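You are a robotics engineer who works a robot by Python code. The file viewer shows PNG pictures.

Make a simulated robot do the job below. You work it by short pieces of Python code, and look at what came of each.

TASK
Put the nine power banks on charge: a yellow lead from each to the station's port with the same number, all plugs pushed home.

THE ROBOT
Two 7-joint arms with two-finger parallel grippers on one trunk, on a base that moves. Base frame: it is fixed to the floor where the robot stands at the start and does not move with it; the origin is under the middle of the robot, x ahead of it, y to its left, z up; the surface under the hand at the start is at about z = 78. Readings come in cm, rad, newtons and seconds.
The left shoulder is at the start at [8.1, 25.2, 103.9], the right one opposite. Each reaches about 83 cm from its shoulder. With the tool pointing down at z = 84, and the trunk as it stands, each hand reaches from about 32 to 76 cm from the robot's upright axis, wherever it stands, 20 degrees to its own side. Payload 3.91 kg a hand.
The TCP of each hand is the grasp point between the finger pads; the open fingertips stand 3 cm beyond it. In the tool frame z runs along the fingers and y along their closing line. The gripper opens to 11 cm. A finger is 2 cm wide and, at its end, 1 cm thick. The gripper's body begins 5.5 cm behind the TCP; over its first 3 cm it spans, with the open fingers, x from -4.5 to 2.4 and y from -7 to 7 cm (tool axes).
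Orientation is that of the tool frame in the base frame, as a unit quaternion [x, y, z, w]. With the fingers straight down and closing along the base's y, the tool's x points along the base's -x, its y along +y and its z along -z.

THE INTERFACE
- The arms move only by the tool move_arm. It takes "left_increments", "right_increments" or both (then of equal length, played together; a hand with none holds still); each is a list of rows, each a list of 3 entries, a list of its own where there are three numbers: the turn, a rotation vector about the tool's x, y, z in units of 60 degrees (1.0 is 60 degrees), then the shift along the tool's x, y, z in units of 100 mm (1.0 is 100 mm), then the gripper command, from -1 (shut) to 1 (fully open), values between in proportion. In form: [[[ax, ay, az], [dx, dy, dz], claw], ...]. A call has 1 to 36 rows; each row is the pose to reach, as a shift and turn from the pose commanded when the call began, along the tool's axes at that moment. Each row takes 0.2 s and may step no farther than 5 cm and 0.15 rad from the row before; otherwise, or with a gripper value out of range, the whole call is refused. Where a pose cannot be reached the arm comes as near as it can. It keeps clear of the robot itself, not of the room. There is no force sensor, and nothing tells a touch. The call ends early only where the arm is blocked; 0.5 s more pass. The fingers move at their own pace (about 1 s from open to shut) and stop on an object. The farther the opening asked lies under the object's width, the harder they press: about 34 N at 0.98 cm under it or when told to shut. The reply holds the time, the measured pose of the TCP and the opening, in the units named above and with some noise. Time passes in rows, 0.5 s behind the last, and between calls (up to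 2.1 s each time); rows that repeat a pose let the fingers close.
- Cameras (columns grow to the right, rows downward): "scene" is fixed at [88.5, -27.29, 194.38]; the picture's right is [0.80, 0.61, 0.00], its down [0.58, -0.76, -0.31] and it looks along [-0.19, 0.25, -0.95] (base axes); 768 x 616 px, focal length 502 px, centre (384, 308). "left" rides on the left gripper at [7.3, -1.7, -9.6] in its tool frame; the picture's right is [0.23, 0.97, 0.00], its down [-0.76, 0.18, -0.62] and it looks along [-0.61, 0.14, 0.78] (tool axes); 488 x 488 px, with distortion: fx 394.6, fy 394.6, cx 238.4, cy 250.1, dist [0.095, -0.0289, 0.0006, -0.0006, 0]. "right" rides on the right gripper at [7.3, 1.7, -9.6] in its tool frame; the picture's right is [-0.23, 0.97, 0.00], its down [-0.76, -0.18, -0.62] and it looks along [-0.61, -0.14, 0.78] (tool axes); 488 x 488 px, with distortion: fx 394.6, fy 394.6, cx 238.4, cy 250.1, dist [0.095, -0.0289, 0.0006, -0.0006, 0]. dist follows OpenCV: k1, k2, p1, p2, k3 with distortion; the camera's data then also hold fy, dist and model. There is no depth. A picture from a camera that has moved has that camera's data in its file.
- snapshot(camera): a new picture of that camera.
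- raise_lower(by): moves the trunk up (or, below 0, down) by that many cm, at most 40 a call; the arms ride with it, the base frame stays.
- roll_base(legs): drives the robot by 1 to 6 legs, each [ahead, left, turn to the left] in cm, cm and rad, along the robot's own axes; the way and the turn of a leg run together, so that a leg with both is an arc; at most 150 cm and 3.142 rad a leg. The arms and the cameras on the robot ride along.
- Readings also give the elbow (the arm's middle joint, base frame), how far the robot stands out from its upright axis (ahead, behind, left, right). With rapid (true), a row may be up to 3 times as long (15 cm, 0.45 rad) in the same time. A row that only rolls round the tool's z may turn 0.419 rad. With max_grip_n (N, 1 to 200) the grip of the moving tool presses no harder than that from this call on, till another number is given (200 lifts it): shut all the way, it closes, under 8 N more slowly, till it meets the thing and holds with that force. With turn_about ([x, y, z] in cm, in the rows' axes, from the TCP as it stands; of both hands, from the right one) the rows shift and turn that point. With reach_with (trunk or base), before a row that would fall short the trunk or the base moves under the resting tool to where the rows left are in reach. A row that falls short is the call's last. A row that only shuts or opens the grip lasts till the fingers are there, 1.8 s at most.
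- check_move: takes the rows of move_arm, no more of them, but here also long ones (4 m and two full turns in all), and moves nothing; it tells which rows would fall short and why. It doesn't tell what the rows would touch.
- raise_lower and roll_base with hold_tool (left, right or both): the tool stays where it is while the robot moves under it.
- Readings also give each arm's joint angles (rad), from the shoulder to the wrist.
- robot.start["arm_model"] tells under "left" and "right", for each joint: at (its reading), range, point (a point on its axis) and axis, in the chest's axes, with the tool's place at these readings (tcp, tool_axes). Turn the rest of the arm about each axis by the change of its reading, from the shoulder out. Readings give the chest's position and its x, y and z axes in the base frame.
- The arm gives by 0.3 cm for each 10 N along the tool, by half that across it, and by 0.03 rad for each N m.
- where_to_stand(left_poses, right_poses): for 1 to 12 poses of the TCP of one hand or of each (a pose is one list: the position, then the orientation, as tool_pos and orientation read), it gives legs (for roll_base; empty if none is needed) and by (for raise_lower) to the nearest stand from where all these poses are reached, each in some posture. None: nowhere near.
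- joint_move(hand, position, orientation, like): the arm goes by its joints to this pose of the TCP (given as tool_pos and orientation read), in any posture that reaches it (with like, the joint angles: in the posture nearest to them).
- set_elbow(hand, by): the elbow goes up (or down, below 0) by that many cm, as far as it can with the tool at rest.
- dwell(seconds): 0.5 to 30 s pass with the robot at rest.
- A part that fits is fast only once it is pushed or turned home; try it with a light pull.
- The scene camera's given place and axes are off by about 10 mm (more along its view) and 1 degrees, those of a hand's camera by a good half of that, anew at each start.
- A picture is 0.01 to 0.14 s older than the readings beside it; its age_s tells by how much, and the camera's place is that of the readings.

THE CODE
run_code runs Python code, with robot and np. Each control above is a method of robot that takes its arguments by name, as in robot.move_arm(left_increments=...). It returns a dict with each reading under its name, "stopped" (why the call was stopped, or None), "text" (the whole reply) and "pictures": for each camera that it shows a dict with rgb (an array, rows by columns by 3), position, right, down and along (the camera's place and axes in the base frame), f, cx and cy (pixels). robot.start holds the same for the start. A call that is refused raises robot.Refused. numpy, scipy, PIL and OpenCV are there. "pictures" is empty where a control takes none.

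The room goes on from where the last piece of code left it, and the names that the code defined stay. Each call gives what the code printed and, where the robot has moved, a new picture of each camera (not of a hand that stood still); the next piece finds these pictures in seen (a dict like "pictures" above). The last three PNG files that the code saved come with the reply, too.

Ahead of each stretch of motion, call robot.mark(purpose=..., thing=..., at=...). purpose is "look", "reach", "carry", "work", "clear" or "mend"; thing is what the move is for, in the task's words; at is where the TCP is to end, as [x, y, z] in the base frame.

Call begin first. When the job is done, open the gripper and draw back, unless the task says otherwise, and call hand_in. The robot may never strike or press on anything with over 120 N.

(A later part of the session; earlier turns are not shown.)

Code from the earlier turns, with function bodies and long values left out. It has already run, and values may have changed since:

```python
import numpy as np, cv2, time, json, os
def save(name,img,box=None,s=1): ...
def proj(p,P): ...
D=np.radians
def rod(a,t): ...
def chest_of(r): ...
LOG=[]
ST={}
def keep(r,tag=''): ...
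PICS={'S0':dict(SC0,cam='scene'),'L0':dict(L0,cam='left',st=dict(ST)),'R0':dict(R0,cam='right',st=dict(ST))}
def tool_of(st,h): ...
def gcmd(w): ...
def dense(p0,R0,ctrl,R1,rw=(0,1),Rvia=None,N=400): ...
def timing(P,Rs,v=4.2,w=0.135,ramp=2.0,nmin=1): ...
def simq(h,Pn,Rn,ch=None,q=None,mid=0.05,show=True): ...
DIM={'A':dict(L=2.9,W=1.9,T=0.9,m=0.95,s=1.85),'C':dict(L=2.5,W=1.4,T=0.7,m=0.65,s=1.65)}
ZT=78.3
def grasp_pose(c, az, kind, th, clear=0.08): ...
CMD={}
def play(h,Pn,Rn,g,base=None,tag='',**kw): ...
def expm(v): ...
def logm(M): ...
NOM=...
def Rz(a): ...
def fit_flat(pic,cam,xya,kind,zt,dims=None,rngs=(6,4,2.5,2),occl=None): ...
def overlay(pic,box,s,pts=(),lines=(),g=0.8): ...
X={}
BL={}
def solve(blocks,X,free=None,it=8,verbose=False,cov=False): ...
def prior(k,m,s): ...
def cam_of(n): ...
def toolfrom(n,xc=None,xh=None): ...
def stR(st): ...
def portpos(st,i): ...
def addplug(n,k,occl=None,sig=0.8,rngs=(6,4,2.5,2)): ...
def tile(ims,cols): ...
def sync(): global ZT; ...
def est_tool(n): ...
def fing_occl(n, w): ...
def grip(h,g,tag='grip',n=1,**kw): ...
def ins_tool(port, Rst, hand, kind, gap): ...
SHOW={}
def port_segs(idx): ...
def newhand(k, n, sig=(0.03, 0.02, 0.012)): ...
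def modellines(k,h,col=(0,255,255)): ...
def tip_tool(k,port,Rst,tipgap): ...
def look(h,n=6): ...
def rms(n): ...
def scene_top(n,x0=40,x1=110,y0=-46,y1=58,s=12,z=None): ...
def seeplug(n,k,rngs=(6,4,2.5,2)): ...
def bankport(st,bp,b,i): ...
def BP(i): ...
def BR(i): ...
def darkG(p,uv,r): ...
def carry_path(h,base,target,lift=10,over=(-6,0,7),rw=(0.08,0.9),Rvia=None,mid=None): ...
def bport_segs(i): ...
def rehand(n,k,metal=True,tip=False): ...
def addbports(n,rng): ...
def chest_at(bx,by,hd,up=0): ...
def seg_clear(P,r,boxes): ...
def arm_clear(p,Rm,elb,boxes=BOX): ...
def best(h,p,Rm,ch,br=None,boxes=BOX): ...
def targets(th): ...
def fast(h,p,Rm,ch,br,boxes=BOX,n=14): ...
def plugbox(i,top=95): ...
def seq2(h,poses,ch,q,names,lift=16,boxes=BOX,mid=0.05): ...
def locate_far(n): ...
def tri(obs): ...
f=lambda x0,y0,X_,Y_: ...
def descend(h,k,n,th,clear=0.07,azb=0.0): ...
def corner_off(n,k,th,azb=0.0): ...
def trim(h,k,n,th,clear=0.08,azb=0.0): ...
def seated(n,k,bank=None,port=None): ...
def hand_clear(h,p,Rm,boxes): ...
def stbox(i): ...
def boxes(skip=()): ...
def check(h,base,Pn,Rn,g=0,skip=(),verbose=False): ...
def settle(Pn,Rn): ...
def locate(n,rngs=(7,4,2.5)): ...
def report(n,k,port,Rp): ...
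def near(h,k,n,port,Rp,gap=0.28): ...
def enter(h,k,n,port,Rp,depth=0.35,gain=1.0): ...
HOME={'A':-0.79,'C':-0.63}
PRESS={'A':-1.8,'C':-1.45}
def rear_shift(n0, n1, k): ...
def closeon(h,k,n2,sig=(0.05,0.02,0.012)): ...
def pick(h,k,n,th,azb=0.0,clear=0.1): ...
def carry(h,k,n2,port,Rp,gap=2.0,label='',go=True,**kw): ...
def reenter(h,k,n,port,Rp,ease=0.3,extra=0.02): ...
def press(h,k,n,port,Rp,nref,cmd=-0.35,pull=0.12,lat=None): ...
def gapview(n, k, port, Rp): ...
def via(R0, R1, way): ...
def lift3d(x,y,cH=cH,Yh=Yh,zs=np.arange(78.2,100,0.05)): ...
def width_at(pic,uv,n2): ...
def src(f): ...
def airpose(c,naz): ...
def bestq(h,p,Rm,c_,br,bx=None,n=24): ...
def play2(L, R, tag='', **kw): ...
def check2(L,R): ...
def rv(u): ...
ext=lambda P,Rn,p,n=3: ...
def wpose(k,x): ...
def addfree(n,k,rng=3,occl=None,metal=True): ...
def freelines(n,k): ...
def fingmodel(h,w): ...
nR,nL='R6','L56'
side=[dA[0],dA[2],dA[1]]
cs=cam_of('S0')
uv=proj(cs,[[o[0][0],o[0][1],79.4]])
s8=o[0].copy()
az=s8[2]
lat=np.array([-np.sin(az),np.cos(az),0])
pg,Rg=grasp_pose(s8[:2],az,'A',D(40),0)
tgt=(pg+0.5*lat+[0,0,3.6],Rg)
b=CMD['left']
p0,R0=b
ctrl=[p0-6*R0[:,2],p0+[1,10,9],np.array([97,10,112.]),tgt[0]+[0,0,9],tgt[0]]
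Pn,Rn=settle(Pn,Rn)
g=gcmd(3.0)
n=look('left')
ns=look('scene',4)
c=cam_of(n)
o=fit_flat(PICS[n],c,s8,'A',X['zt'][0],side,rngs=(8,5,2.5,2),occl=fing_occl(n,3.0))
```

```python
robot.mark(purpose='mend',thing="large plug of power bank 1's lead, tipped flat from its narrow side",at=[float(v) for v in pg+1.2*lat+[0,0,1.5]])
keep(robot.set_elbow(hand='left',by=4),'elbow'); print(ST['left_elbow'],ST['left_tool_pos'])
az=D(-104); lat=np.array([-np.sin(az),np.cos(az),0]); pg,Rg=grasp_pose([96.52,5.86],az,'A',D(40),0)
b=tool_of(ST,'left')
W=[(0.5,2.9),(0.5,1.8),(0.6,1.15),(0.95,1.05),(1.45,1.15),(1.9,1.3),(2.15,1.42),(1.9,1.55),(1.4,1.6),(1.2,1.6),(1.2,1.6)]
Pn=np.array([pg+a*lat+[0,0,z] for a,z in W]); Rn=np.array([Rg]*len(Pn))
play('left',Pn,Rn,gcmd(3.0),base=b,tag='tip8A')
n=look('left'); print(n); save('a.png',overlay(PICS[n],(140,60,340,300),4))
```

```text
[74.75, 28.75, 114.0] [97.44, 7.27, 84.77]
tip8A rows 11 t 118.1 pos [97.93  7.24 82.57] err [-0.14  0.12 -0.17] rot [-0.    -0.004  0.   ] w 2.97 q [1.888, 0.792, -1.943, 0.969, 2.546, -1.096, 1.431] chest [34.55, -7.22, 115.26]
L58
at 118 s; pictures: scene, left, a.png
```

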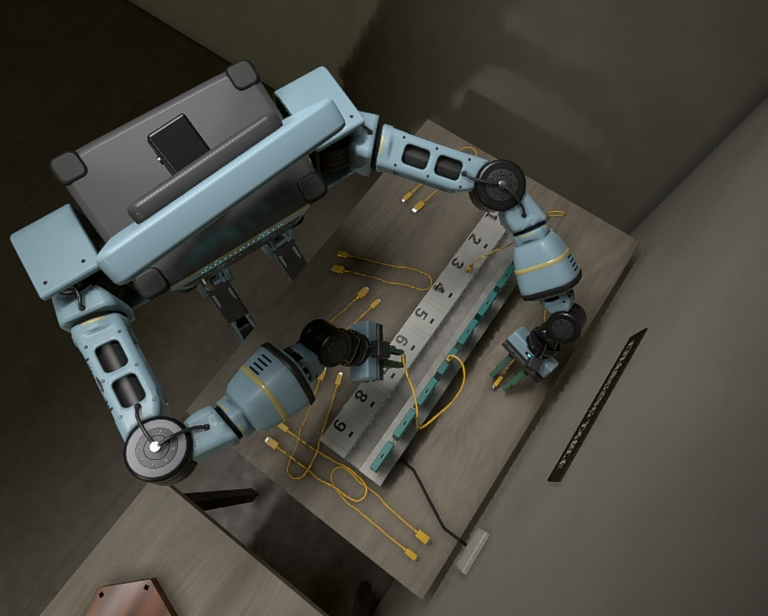

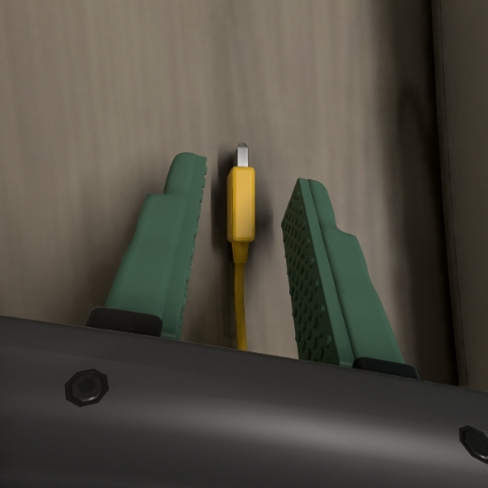

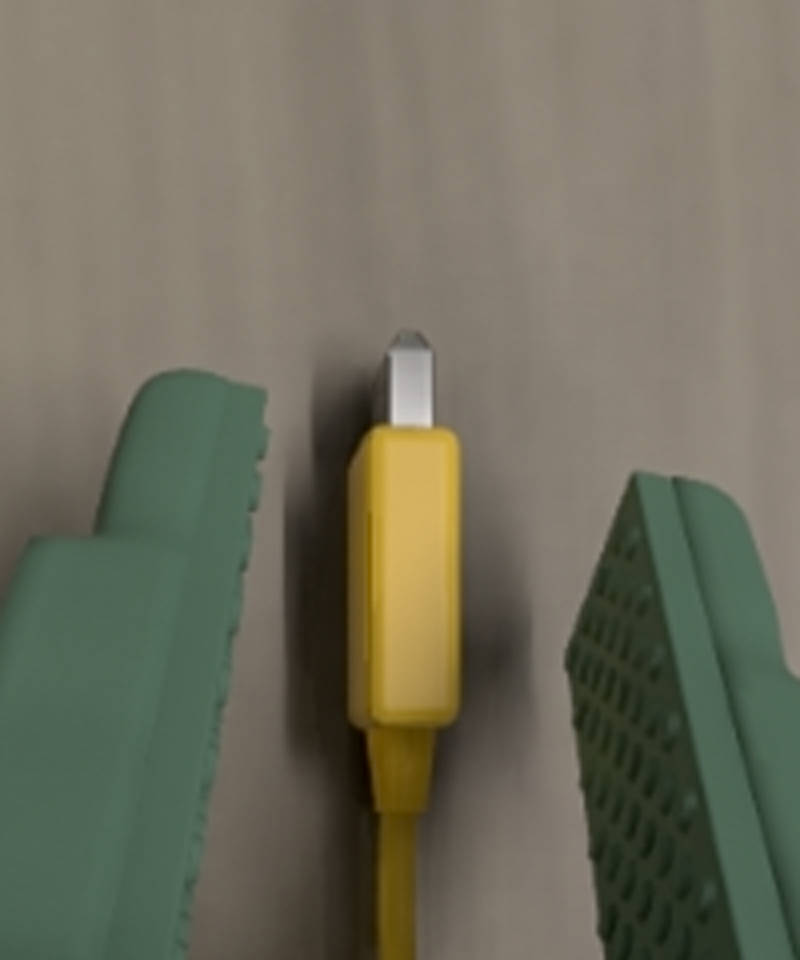

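```python
n='L58'; c=cam_of(n); o=fit_flat(PICS[n],c,[97.5,5.6,D(-96)],'A',X['zt'][0],side,rngs=(10,6,2.5,2),occl=fing_occl(n,3.0)); print(o[0],np.degrees(o[0][2]),len(o[1]),np.sqrt((o[2]**2).mean())); s8=o[0].copy()
ch=chest_of(ST); print(ST['left_elbow'])
P1=portpos(X['st'],1); Rst=stR(X['st'])
for th in(40,45,50,55):
    pg,Rg=grasp_pose(s8[:2],s8[2],'A',D(th),0.25); print(th,'pick',bestq('left',pg,Rg,ch,-1),'hand clear %.1f'%hand_clear('left',pg,Rg,boxes()))
    for sg in(1,-1):
        Rp=Rz(s8[2])@rod(np.array([1.,0,0]),sg*np.pi/2); hand=((np.r_[s8[:2],ZT+0.82]-pg)@Rg,Rg.T@Rp)
        p,Rm=ins_tool(P1,Rst,hand,'A',0.0)
        print('   ',sg,p.round(1),'wrist',(p-19*Rm[:,2]).round(0),'cam',(p+Rm@NOM['left'][0]).round(1),bestq('left',p,Rm,ch,-1),'hand clear %.1f'%hand_clear('left',p,Rm,boxes()))
save('a.png',scene_top('S19',70,105,15,58,22))
```

```text
[97.428  5.647 -1.635] -93.67035919799052 67 1.2389824568811763
[74.47, 28.94, 109.79]
40 pick (np.float64(3.7), [1.91, 0.86, -2.01, 1.12, 2.56, -0.88, 1.58], [74.0, 31.0, 110.0], 4) hand clear 1.7
    1 [76.5 37.4 84.4] wrist [77. 23. 97.] cam [78.4 25.4 85. ] (np.float64(2.3), [1.96, 1.41, -2.1, 2.07, 0.87, -1.86, 2.7], [62.0, 45.0, 112.0], 2) hand clear -1.4
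    -1 [76.4 42.2 84.4] wrist [76. 57. 97.] cam [74.5 54.2 85. ] (np.float64(4.3), [2.2, 1.78, -2.28, 1.3, 2.58, -1.36, -2.08], [50.0, 49.0, 112.0], 7) hand clear 1.8
45 pick (np.float64(2.3), [1.87, 0.86, -2.0, 1.08, 2.69, -0.91, 1.46], [73.0, 31.0, 110.0], 2) hand clear 1.3
    1 [76.5 37.5 84.7] wrist [77. 24. 98.] cam [78.4 25.6 86.3] (np.float64(3.3), [2.23, 1.44, -2.35, 2.09, 0.92, -1.77, 2.68], [61.0, 45.0, 114.0], 4) hand clear -1.1
    -1 [76.4 42.1 84.7] wrist [76. 55. 98.] cam [74.5 54.  86.3] (np.float64(5.4), [2.03, 1.79, -2.1, 1.38, 2.5, -1.29, -2.01], [50.0, 49.0, 113.0], 10) hand clear 1.3
50 pick (np.float64(0.7), [1.83, 0.86, -1.98, 1.03, 2.82, -0.95, 1.34], [73.0, 31.0, 109.0], 0) hand clear 1.1
    1 [76.5 37.7 84.9] wrist [77. 25. 99.] cam [78.4 26.  87.6] (np.float64(4.4), [-0.31, 1.78, 0.15, 2.1, 1.03, -1.58, 2.71], [61.0, 45.0, 118.0], 6) hand clear 0.0
    -1 [76.4 41.9 84.9] wrist [76. 54. 99.] cam [74.5 53.7 87.6] (np.float64(6.6), [1.9, 1.81, -1.96, 1.45, 2.42, -1.23, -1.94], [49.0, 49.0, 114.0], 10) hand clear 1.1
55 pick (np.float64(0.3), [-1.05, 2.55, 0.27, 0.97, -2.45, -1.1, 0.83], [76.0, 25.0, 113.0], 0) hand clear 1.2
    1 [76.5 37.8 85.1] wrist [ 77.  27. 101.] cam [78.4 26.4 88.8] (np.float64(5.0), [-0.02, 1.68, -0.05, 2.1, 1.03, -1.58, 2.6], [58.0, 46.0, 116.0], 10) hand clear 0.7
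    -1 [76.4 41.8 85.1] wrist [ 76.  53. 101.] cam [74.5 53.2 88.8] (np.float64(8.0), [1.8, 1.82, -1.84, 1.52, 2.33, -1.17, -1.86], [49.0, 49.0, 115.0], 11) hand clear 1.2
at 118 s; pictures: a.png
```

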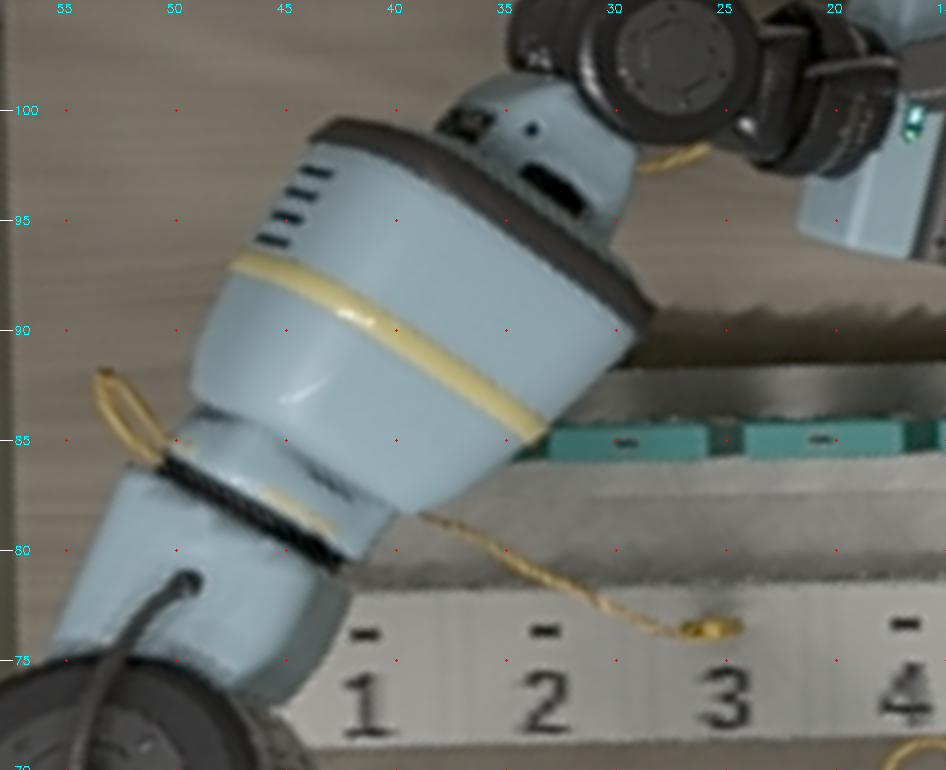

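```python
dA=X['dA']; mA=X['mA']
prior('dS',[dA[0],dA[2],dA[1]],[.005]*3); prior('mS',[mA[0],mA[2],mA[1]],[.005]*3)
DIM['S']=dict(L=dA[0],W=dA[2],T=dA[1],m=0.95,s=1.85); PRESS['S']=PRESS['A']; HOME['S']=HOME['A']
prior('p8S',s8,[3,3,.5]); RS=stR(X['st'])@Rz(-np.pi/2)
th=D(45); pg,Rg=grasp_pose(s8[:2],s8[2],'S',th,0.12)
hand=((np.r_[s8[:2],ZT+0.82]-pg)@Rg,Rg.T@Rz(s8[2])); tg=ins_tool(portpos(X['st'],1),RS,hand,'S',2.86)
print(hand[0],tg, logm(Rg.T@tg[1]))
def rollvia(R0,R1,sg):
    # roll about the tool's z the given way, the rest spread evenly
    a=np.arctan2(*(R0.T@R1)[[1,0],0]); a=a%(2*np.pi) if sg>0 else a%(2*np.pi)-2*np.pi; e=logm(R1@(R0@Rz(a)).T)
    return lambda u:expm(e*u)@R0@Rz(a*u)
def path8(b,tg):
    ctrl=[b[0]+[0,0,16],np.array([98,26,110.]),np.array([90,42,116.]),np.array([72,44,112.]),tg[0]+[-1,0.5,8],tg[0]]
    return settle(*timing(*dense(b[0],b[1],ctrl,tg[1],(0.15,0.92),rollvia(b[1],tg[1],1)),w=0.14))
Pn,Rn=path8((pg,Rg),tg)
P0,R0_=timing(*dense(*CMD['left'],[pg],Rg)); Pa=np.vstack([P0,Pn]); Ra=np.concatenate([R0_,Rn])
check('left',CMD['left'],Pa[:36],Ra[:36],-1); print(len(Pa))
o=simq('left',Pa,Ra,show=False,mid=0.02)
for x,p,Rm in list(zip(o,Pa,Ra))[::2]: print(p.round(1),x[0].round(2),x[3][3].round(0),'plug dir',(Rm@hand[1][:,0]).round(2),'err %.2f'%x[1])
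```

```text
[-0.164 -0.     2.846] (array([76.417, 41.934, 87.578]), array([[-0.014,  1.   ,  0.014],
       [ 0.707,  0.02 , -0.707],
       [-0.707,  0.   , -0.707]])) [ 0.    -0.092  3.081]
rows 34 sim err 0.00 margins [0.84 0.64 0.54 0.94 0.32 0.24 1.09] end q [ 2.09  1.84 -2.03  1.42  2.42 -1.36 -1.91] elbow [ 48.  49. 113.]
 clear arm 1.4 (row 3) hand 1.2 (row 3) tips [1, 0, 0, 0, 1, 4, 7, 9, 9, 10, 11, 12, 13, 12, 12, 12, 12, 11, 11, 11, 11, 11, 10, 10, 9, 9, 8, 7, 7, 7, 6, 3, 2, 2]
  every row is in reach
34
[98.   7.2 82.5] [ 1.87  0.8  -1.91  0.98  2.53 -1.09  1.45] [ 74.  29. 109.] plug dir [-0.22 -0.97 -0.08] err 0.00
[97.6  7.5 81.3] [ 1.79  0.87 -1.83  1.06  2.54 -0.96  1.52] [ 73.  32. 108.] plug dir [-0.09 -1.   -0.01] err 0.00
[97.5  7.6 82.2] [ 1.78  0.9  -1.78  1.1   2.5  -0.96  1.56] [ 73.  32. 108.] plug dir [-0.06 -1.    0.  ] err 0.00
[97.5  9.4 89.2] [ 1.9   1.   -1.75  1.22  2.43 -1.04  1.69] [ 71.  35. 111.] plug dir [-0.06 -1.   -0.  ] err 0.00
[96.9 14.  96.2] [ 2.01  1.12 -1.7   1.27  2.38 -1.19  1.7 ] [ 69.  38. 114.] plug dir [-0.1  -0.99 -0.  ] err 0.00
[ 95.5  19.7 101.8] [ 2.08  1.24 -1.61  1.28  2.35 -1.37  1.47] [ 66.  41. 115.] plug dir [-0.27 -0.96 -0.03] err 0.00
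[ 93.5  24.8 105.3] [ 2.11  1.34 -1.54  1.28  2.32 -1.51  1.2 ] [ 64.  43. 115.] plug dir [-0.44 -0.89 -0.09] err 0.00
[ 91.3  29.1 107.5] [ 2.13  1.42 -1.48  1.28  2.31 -1.61  0.91] [ 62.  45. 115.] plug dir [-0.58 -0.79 -0.18] err 0.00
[ 88.9  32.6 108.7] [ 2.13  1.5  -1.44  1.29  2.3  -1.69  0.61] [ 59.  46. 115.] plug dir [-0.67 -0.67 -0.3 ] err 0.00
[ 86.4  35.5 109. ] [ 2.12  1.58 -1.41  1.31  2.3  -1.74  0.3 ] [ 57.  47. 115.] plug dir [-0.72 -0.54 -0.44] err 0.00
[ 83.9  37.9 108.6] [ 2.11  1.66 -1.4   1.34  2.31 -1.76 -0.01] [ 54.  48. 115.] plug dir [-0.7  -0.41 -0.58] err 0.00
[ 81.5  39.8 107.4] [ 2.09  1.74 -1.42  1.38  2.32 -1.76 -0.34] [ 52.  49. 115.] plug dir [-0.64 -0.28 -0.72] err 0.00
[ 79.3  41.1 105.3] [ 2.08  1.82 -1.47  1.43  2.33 -1.73 -0.68] [ 49.  49. 114.] plug dir [-0.53 -0.16 -0.83] err 0.00
[ 77.4  42.  102.4] [ 2.08  1.88 -1.56  1.47  2.33 -1.68 -1.04] [ 47.  49. 114.] plug dir [-0.37 -0.08 -0.92] err 0.00
[76.2 42.4 98.2] [ 2.09  1.92 -1.69  1.5   2.33 -1.6  -1.41] [ 46.  50. 113.] plug dir [-0.19 -0.02 -0.98] err 0.00
[75.9 42.2 91.7] [ 2.11  1.9  -1.9   1.48  2.36 -1.46 -1.81] [ 46.  49. 113.] plug dir [ 0.  0. -1.] err 0.00
[76.4 41.9 87.6] [ 2.1   1.84 -2.03  1.42  2.42 -1.36 -1.91] [ 48.  49. 113.] plug dir [ 0.  0. -1.] err 0.00
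at 118 s; pictures: scene
```

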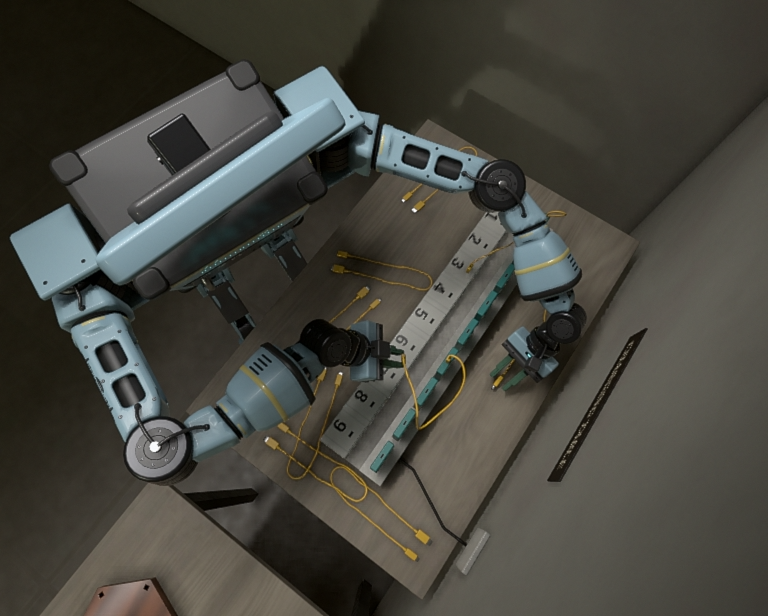

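```python
th=D(42)
seeplug('L58','8S',rngs=(4,2.5,2))
robot.mark(purpose='reach',thing="large plug of power bank 1's lead",at=[float(v) for v in pg])
n2=descend('left','8S','L58',th,0.2)
save('a.png',overlay(PICS[n2],(195,105,305,275),6,[(SHOW['plug',n2],(255,0,0))]))
```

```text
L58 8S [97.423  5.657] az -93.3 67 {'rd': 0.55, 'plug': 1.66}
down8S rows 5 t 119.3 pos [97.64  7.57 81.35] err [0.12 0.17 0.05] rot [0.006 0.005 0.002] w 2.97 q [1.827, 0.892, -1.84, 1.119, 2.471, -0.927, 1.613] chest [34.59, -7.26, 114.74]
L59 8S [97.425  5.658] az -93.3 71 {'rd': 1.01, 'plug': 1.24}
corner off (along, across, up) [-0.014 -0.005  0.379] rot [0.005 0.003 0.003] elbow [72.81, 31.64, 108.19]
at 119 s; pictures: scene, left, a.png
```

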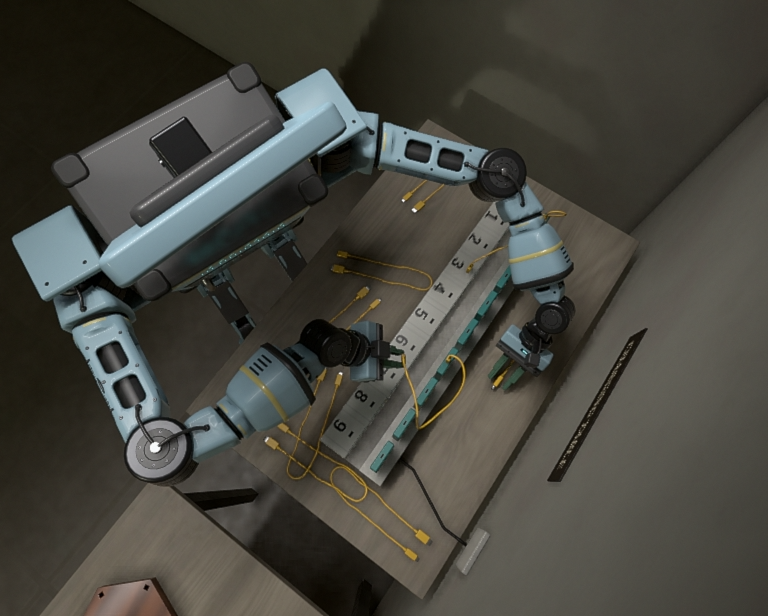

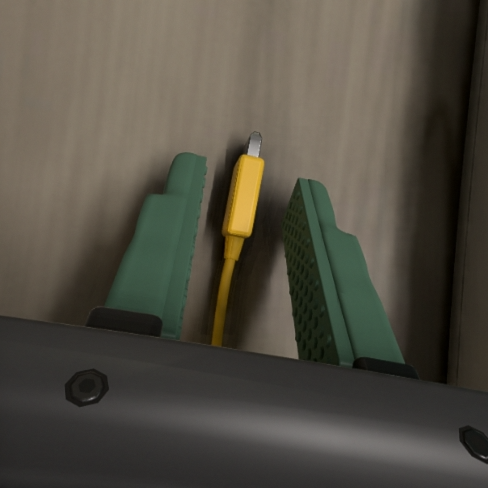

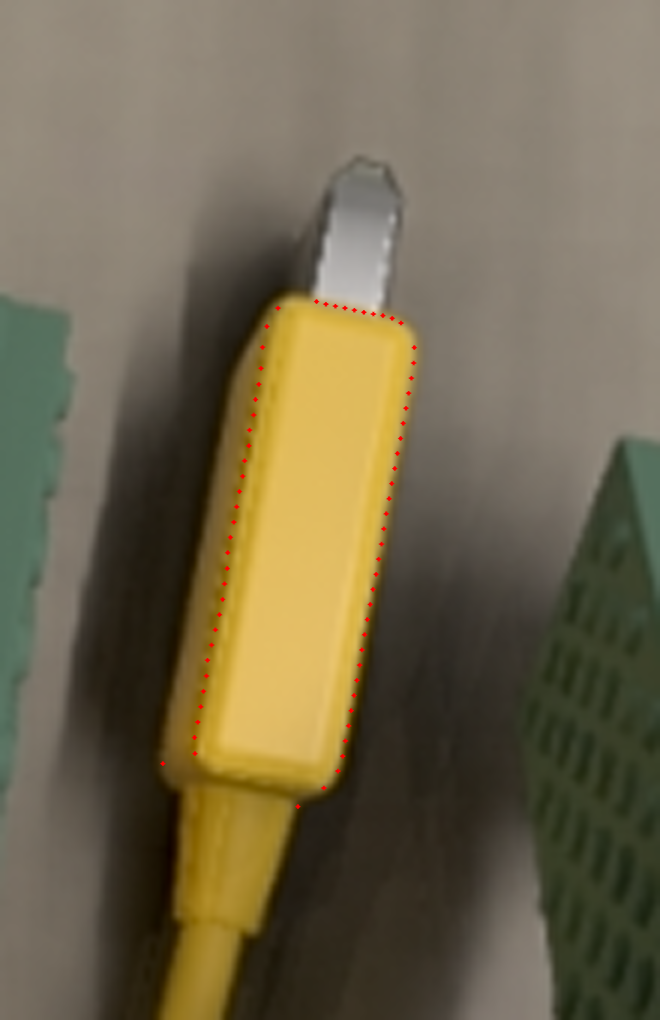

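```python
for m in('L58','L59'):
    fo=fing_occl(m,2.97); oc=lambda P,fo=fo: P[2]<79.0 or fo(P)
    X['c'+m]=np.zeros(6)
for rep in range(2):
    for m in('L58','L59'):
        fo=fing_occl(m,2.97); addplug(m,'8S',lambda P,fo=fo: P[2]<79.0 or fo(P),rngs=(3,2))
    fr={'cL58','cL59','p8S'}; solve([q for q in BL.values() if fr&set(q[0])],X,free=fr)
print(X['p8S'],rms('L58'),rms('L59'),corner_off('L59','8S',th))
grip('left',-1,'shut8S'); n3=look('left'); newhand('8S','L59',(0.05,0.02,0.012))
print(n3,toolfrom('L59')[0],toolfrom(n3)[0])
save('a.png',tile([overlay(PICS['L59'],(205,115,295,265),6,[],modellines('8S','left')),overlay(PICS[n3],(205,115,295,265),6,[],modellines('8S','left'))],2))
```

```text
[97.468  5.689 -1.625] {'rd': 0.47, 'plug': 0.4} {'rd': 0.84, 'plug': 0.44} [ 0.002 -0.027  0.323]
shut8S t 120.1 w 0.77 [97.64, 7.56, 81.35]
raw in-hand [-0.313 -0.025  2.952] [ 0.004 -0.    -0.001]
L60 [97.545  7.419 81.425] [97.561  7.381 81.426]
at 120 s; pictures: scene, left, a.png
```

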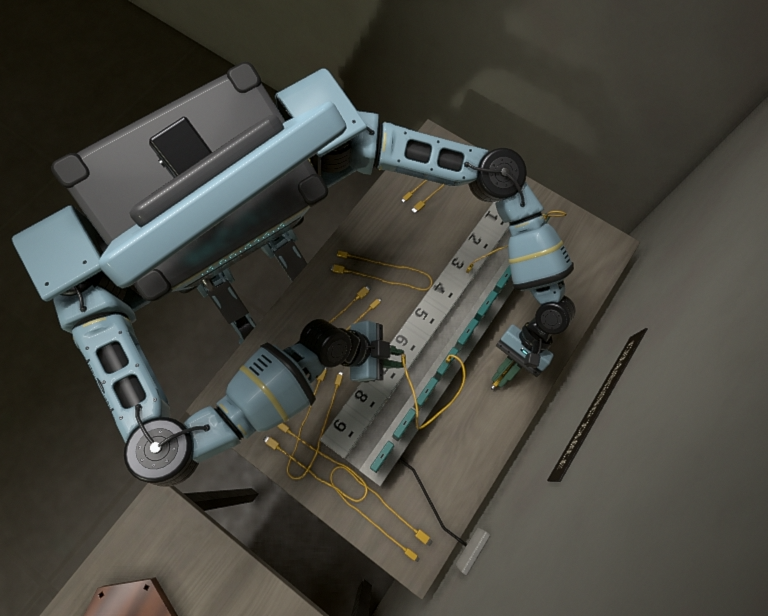

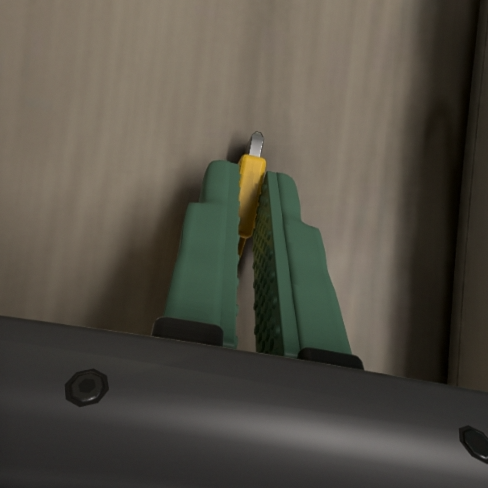

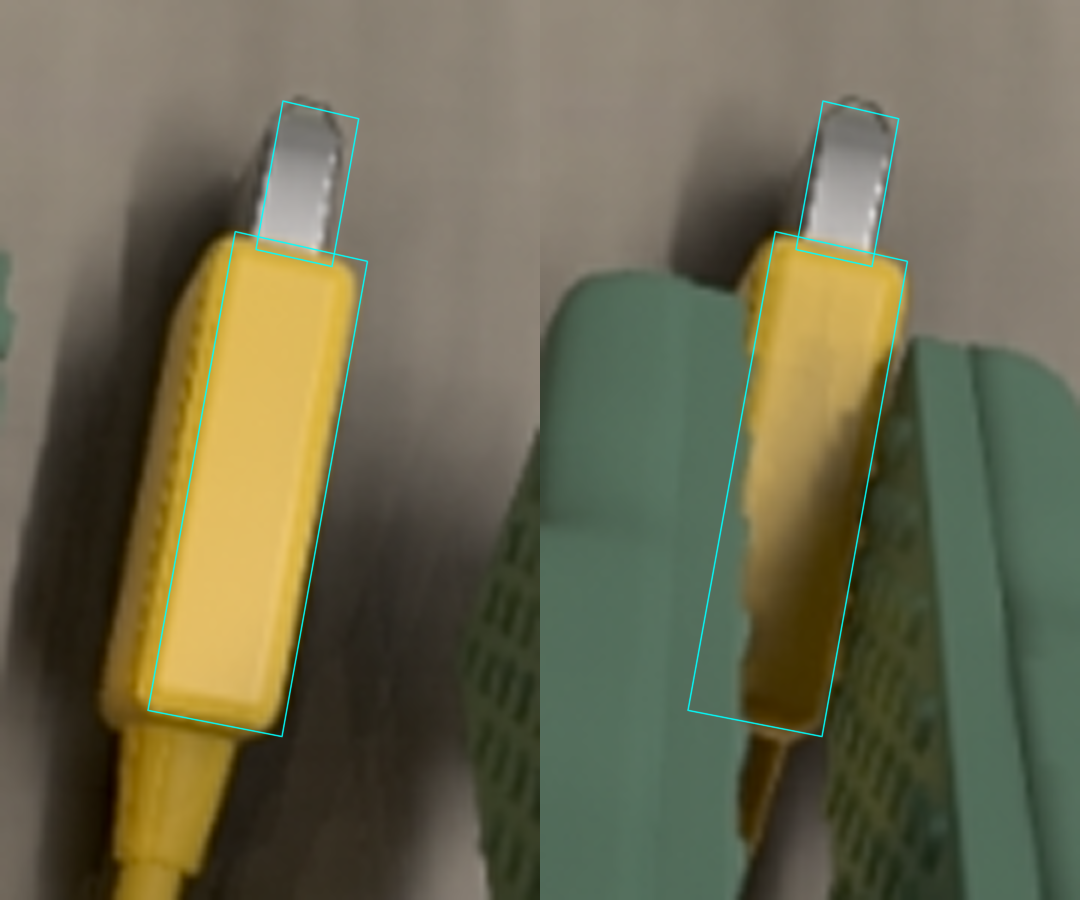

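```python
del BL['rd','L60']
fr={'cL59','p8S','h8S'}; solve([q for q in BL.values() if fr&set(q[0])],X,free=fr); print(X['h8S'])
P1=portpos(X['st'],1); RS=stR(X['st'])@Rz(-np.pi/2)
b=est_tool('L59'); tg=tip_tool('8S',P1,RS,2.3)
ctrl=[b[0]+[0,0,22],np.array([98,22,114.]),np.array([90,42,117.]),np.array([71,44,112.]),tg[0]+[-1.5,0.5,8],tg[0]]
Pn,Rn=settle(*timing(*dense(b[0],b[1],ctrl,tg[1],(0.15,0.92),rollvia(b[1],tg[1],1)),w=0.14))
if check('left',b,Pn,Rn,-1):
    robot.mark(purpose='carry',thing="large plug of power bank 1's lead to port 1",at=[float(v) for v in tg[0]-[0,0,3]])
    play('left',Pn,Rn,-1,base=b,tag='carry8S')
    n=look('left'); ns=look('scene',4); print(n,locate(n)); report(n,'8S',P1,RS)
    save('a.png',overlay(PICS[n],(100,40,400,340),3.5,[(v,(255,0,0)) for q,v in SHOW.items() if q[1]==n and q[0]!='hand'],modellines('8S','left')))
```

```text
[-0.  0. -0.  0. -0. -0.]
rows 31 sim err 0.00 margins [0.73 0.63 0.49 1.03 0.41 0.22 1.07] end q [ 2.16  1.84 -2.07  1.38  2.46 -1.41 -1.94] elbow [ 48.  49. 112.]
 clear arm 2.9 (row 0) hand 2.4 (row 0) tips [1, 4, 8, 9, 10, 11, 13, 14, 14, 16, 15, 14, 14, 14, 13, 13, 13, 12, 12, 11, 11, 10, 9, 9, 8, 8, 7, 6, 3, 2, 2]
  every row is in reach
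carry8S rows 31 t 126.8 pos [76.71 42.41 87.58] err [ 0.3   0.19 -0.14] rot [-0.    -0.003  0.   ] w 0.77 q [2.51, 1.901, -2.262, 1.358, 2.306, -1.503, -1.864] chest [34.57, -7.26, 114.79]
L61 ([33, 81, 45, 12, 0, 0, 0, 0, 0, 0, 0], [])
L61 offset [-0.07   0.203  2.202] tilt [ 0.001 -0.001 -0.002] {'rd': 0.83, 'pedge': 0.75, 'cell': 0.26, 'lab1': 0.14, 'lab2': 0.52}
at 127 s; pictures: scene, left, a.png
```

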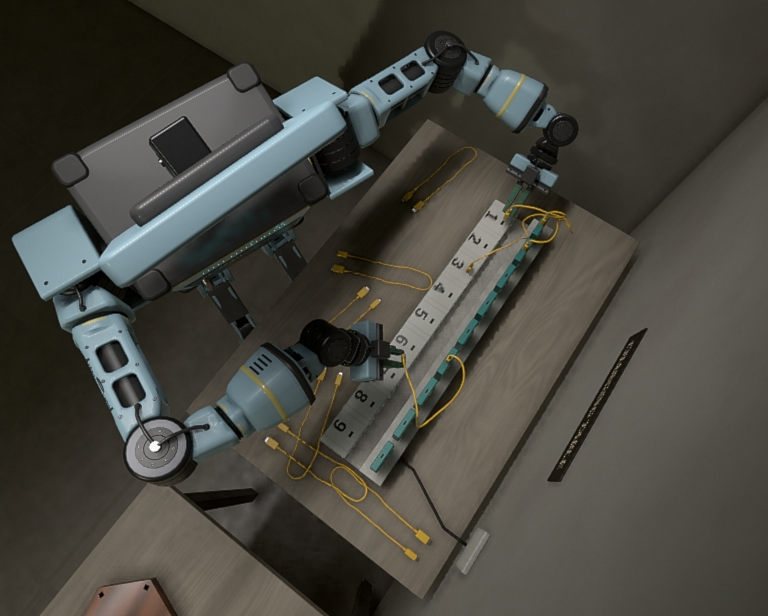

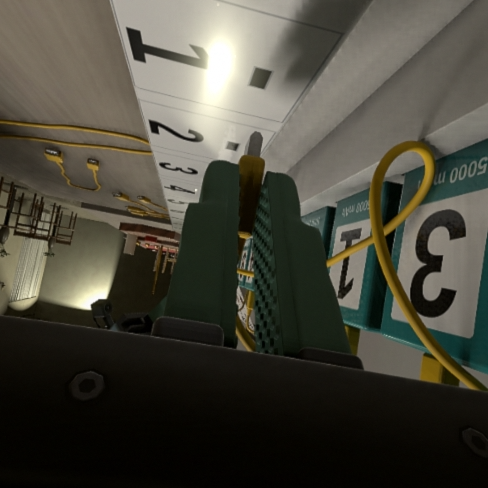

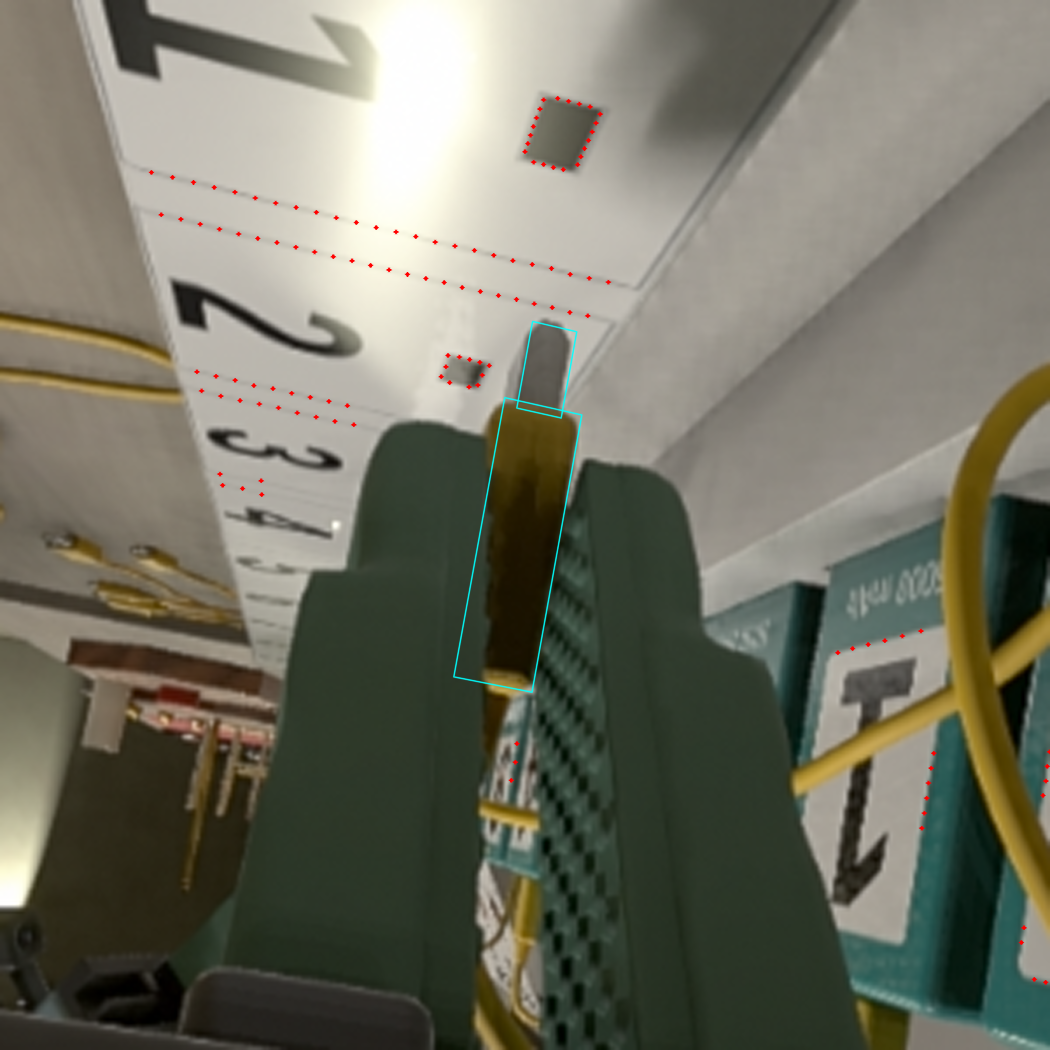

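```python
rehand(n,'8S',metal=True,tip=False); print(X['h8S'],rms(n)); report(n,'8S',P1,RS); nprev=n
robot.mark(purpose='work',thing="large plug of power bank 1's lead into port 1",at=[float(v) for v in tip_tool('8S',P1,RS,-0.8)[0]])
n=near('left','8S',n,P1,RS)
save('a.png',tile([overlay(PICS[nprev],(215,105,295,205),8,[(SHOW['hand',nprev],(255,0,0))],modellines('8S','left')),overlay(PICS[n],(215,105,295,205),8,[(v,(255,0,0)) for q,v in SHOW.items() if q[1]==n and q[0]!='hand'],modellines('8S','left'))],2))
```

```text
[ 0.008  0.023 -0.     0.001  0.     0.004] {'rd': 0.83, 'pedge': 0.75, 'cell': 0.26, 'lab1': 0.14, 'lab2': 0.52, 'hand': 0.4}
L61 offset [-0.069  0.171  2.194] tilt [-0.002 -0.002 -0.003] {'rd': 0.83, 'pedge': 0.75, 'cell': 0.26, 'lab1': 0.14, 'lab2': 0.52, 'hand': 0.4}
near8S rows 5 t 128.0 pos [76.34 42.2  85.51] err [-0.08 -0.02 -0.2 ] rot [-0.003  0.001 -0.003] w 0.77 q [2.517, 1.892, -2.337, 1.347, 2.328, -1.457, -1.909] chest [34.58, -7.26, 114.79]
L62 offset [ 0.186 -0.178  0.217] tilt [-0.003 -0.003 -0.003] {'rd': 1.06, 'pedge': 1.21, 'cell': 0.33, 'lab1': 0.2, 'lab2': 0.27}
at 128 s; pictures: scene, left, a.png
```

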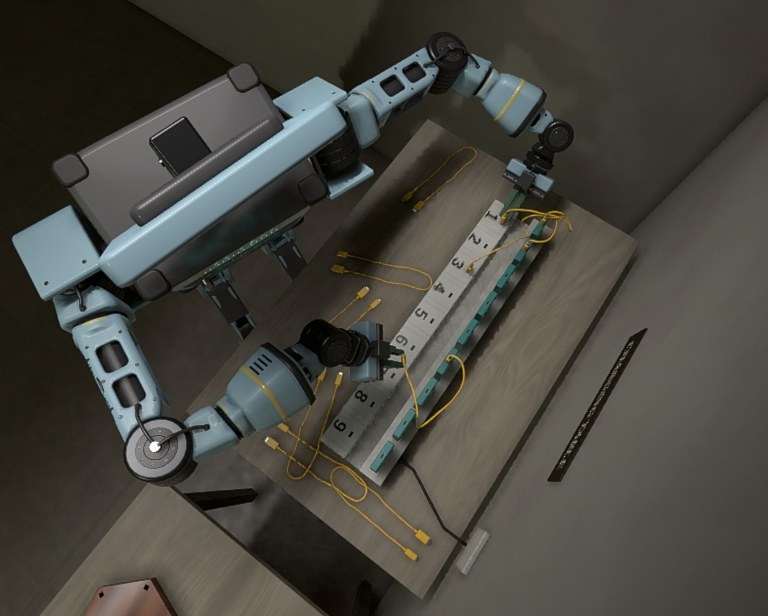

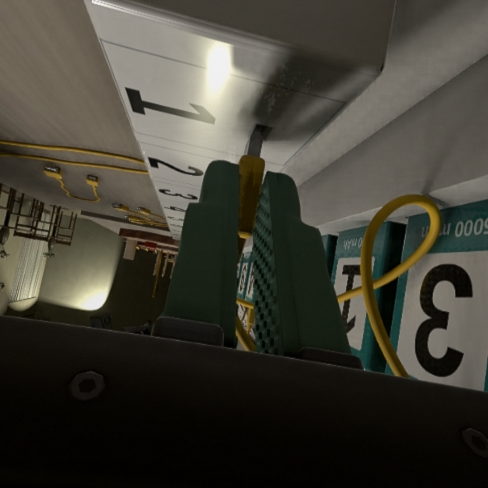

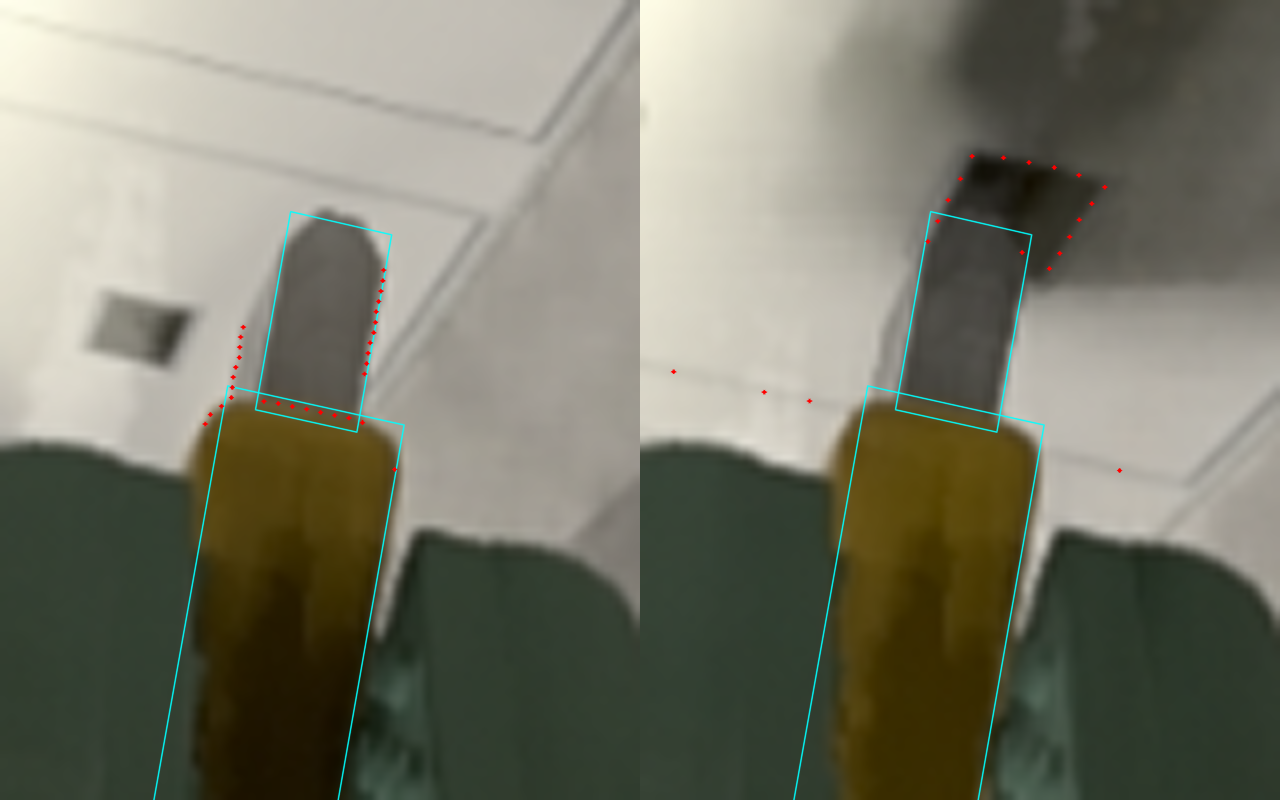

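```python
n=look('left'); print(locate(n)); report(n,'8S',P1,RS); nref=n
n=enter('left','8S',n,P1,RS,depth=0.35,gain=0.85)
```

```text
([16, 58, 28, 3, 0, 0, 0, 0, 0, 0, 0], [])
L63 offset [ 0.186 -0.178  0.217] tilt [-0.003 -0.003 -0.004] {'rd': 1.06, 'pedge': 1.22, 'cell': 0.32, 'lab1': 0.2, 'lab2': 0.26}
enter8S rows 5 t 129.1 pos [76.5  42.36 85.36] err [-0.07 -0.02  0.22] rot [-0.007  0.005 -0.005] w 0.77 q [2.525, 1.874, -2.365, 1.319, 2.347, -1.457, -1.93] chest [34.54, -7.27, 114.79]
L64 offset [-0.02  -0.023 -0.033] tilt [-0.005 -0.007 -0.005] {'rd': 1.06, 'pedge': 1.9, 'cell': 0.44, 'lab1': 0.11, 'lab2': 0.46, 'lab6': 0.89, 'lab7': 0.51}
slip [-0.006 -0.003  0.     0.    -0.    -0.001]
at 129 s; pictures: scene, a.png
```

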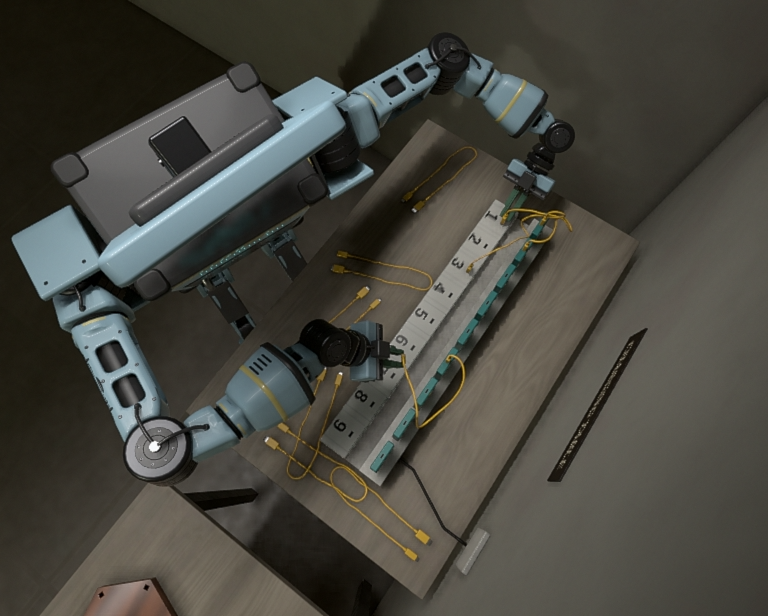

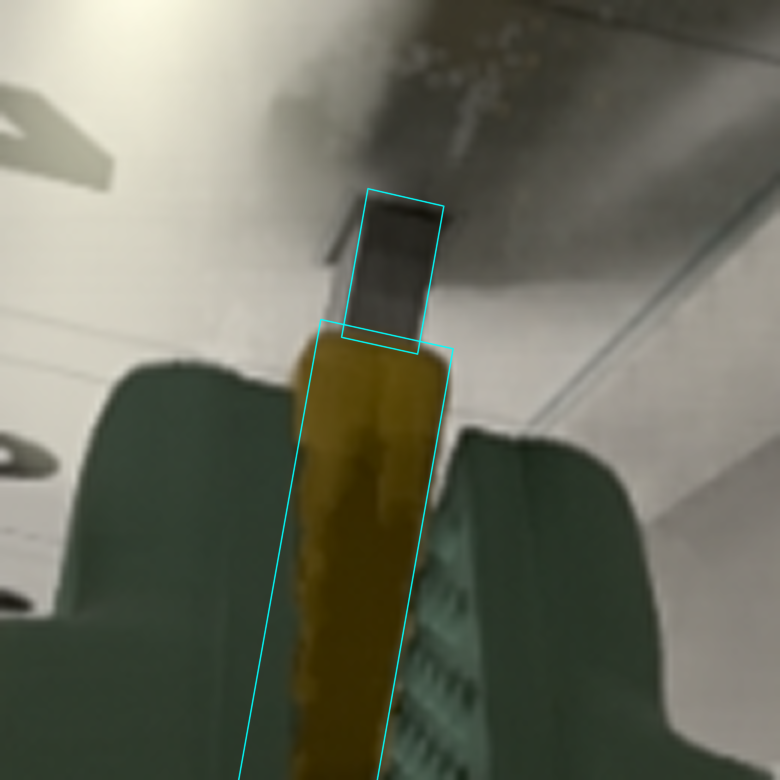

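```python
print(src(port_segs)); print(X['sg'])
def portline(n,P,Rp,a,b_): return (proj(cam_of(n),P+np.array([[-a,-b_,0],[a,-b_,0],[a,b_,0],[-a,b_,0],[-a,-b_,0]])@Rp.T),(255,0,0))
Rst=stR(X['st'])
def zoom(n,box,s=16,g=0.6,gain=1.0,lines=()):
    p=dict(PICS[n]); p['rgb']=np.clip(p['rgb']*gain,0,255); return overlay(p,box,s,[],lines,g=g)
save('a.png',tile([zoom('L64',(236,118,276,168),14,0.7,2.0),zoom('L64',(236,118,276,168),14,0.7,2.0,[portline('L64',P1,Rst,0.28,0.65)]),zoom('L63',(236,118,276,168),14,0.7,2.0,[portline('L63',P1,Rst,0.28,0.65)])],3))
for t,s in LOG:
    if any(w in t for w in('enter','press','near')): print(t,s['left_tool_pos'])
```

```text
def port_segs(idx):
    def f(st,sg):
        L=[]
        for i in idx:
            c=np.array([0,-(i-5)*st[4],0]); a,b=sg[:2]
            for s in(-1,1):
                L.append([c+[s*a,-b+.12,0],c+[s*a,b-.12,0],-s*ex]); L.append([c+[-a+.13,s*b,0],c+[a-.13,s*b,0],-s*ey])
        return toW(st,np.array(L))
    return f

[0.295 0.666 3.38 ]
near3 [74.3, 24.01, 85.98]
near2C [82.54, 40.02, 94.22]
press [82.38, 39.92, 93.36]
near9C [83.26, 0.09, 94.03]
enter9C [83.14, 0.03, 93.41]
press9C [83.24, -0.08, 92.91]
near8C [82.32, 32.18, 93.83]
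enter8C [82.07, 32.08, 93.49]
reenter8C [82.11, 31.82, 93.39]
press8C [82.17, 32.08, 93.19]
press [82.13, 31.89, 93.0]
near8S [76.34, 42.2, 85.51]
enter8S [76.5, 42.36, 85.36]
at 129 s; pictures: a.png
```

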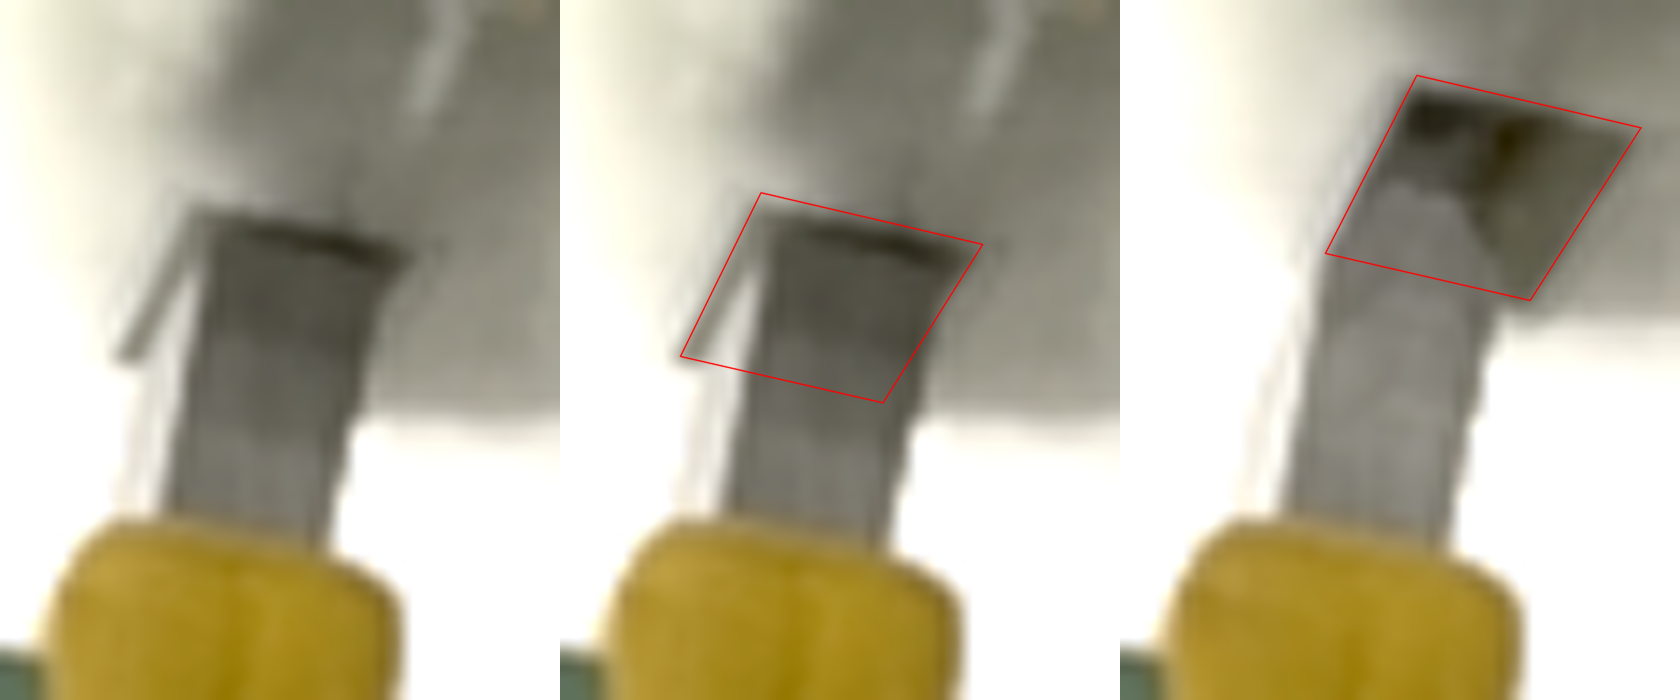

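```python
n=press('left','8S','L64',P1,RS,nref,lat=[0,0])
save('b.png',tile([zoom(m,(222,110,290,260),6,0.7,1.6,modellines('8S','left')+[portline(m,P1,Rst,0.295,0.666)]) for m in('L63',n)],2))
```

```text
press8S rows 7 t 130.6 pos [76.52 42.43 84.6 ] err [-0.05  0.05 -0.22] rot [ 0.002  0.003 -0.006] w 0.77 q [2.52, 1.871, -2.384, 1.318, 2.353, -1.438, -1.944] chest [34.62, -7.25, 114.76]
L65 offset [-0.038 -0.01  -0.824] tilt [-0.005 -0.001 -0.004] {'rd': 1.14, 'pedge': 1.94, 'cell': 0.66, 'lab1': 0.18, 'lab6': 0.26}
slip (np.float64(0.0), np.float64(0.96)) DEPTH 0.82 of 0.79
at 131 s; pictures: scene, left, a.png, b.png
```

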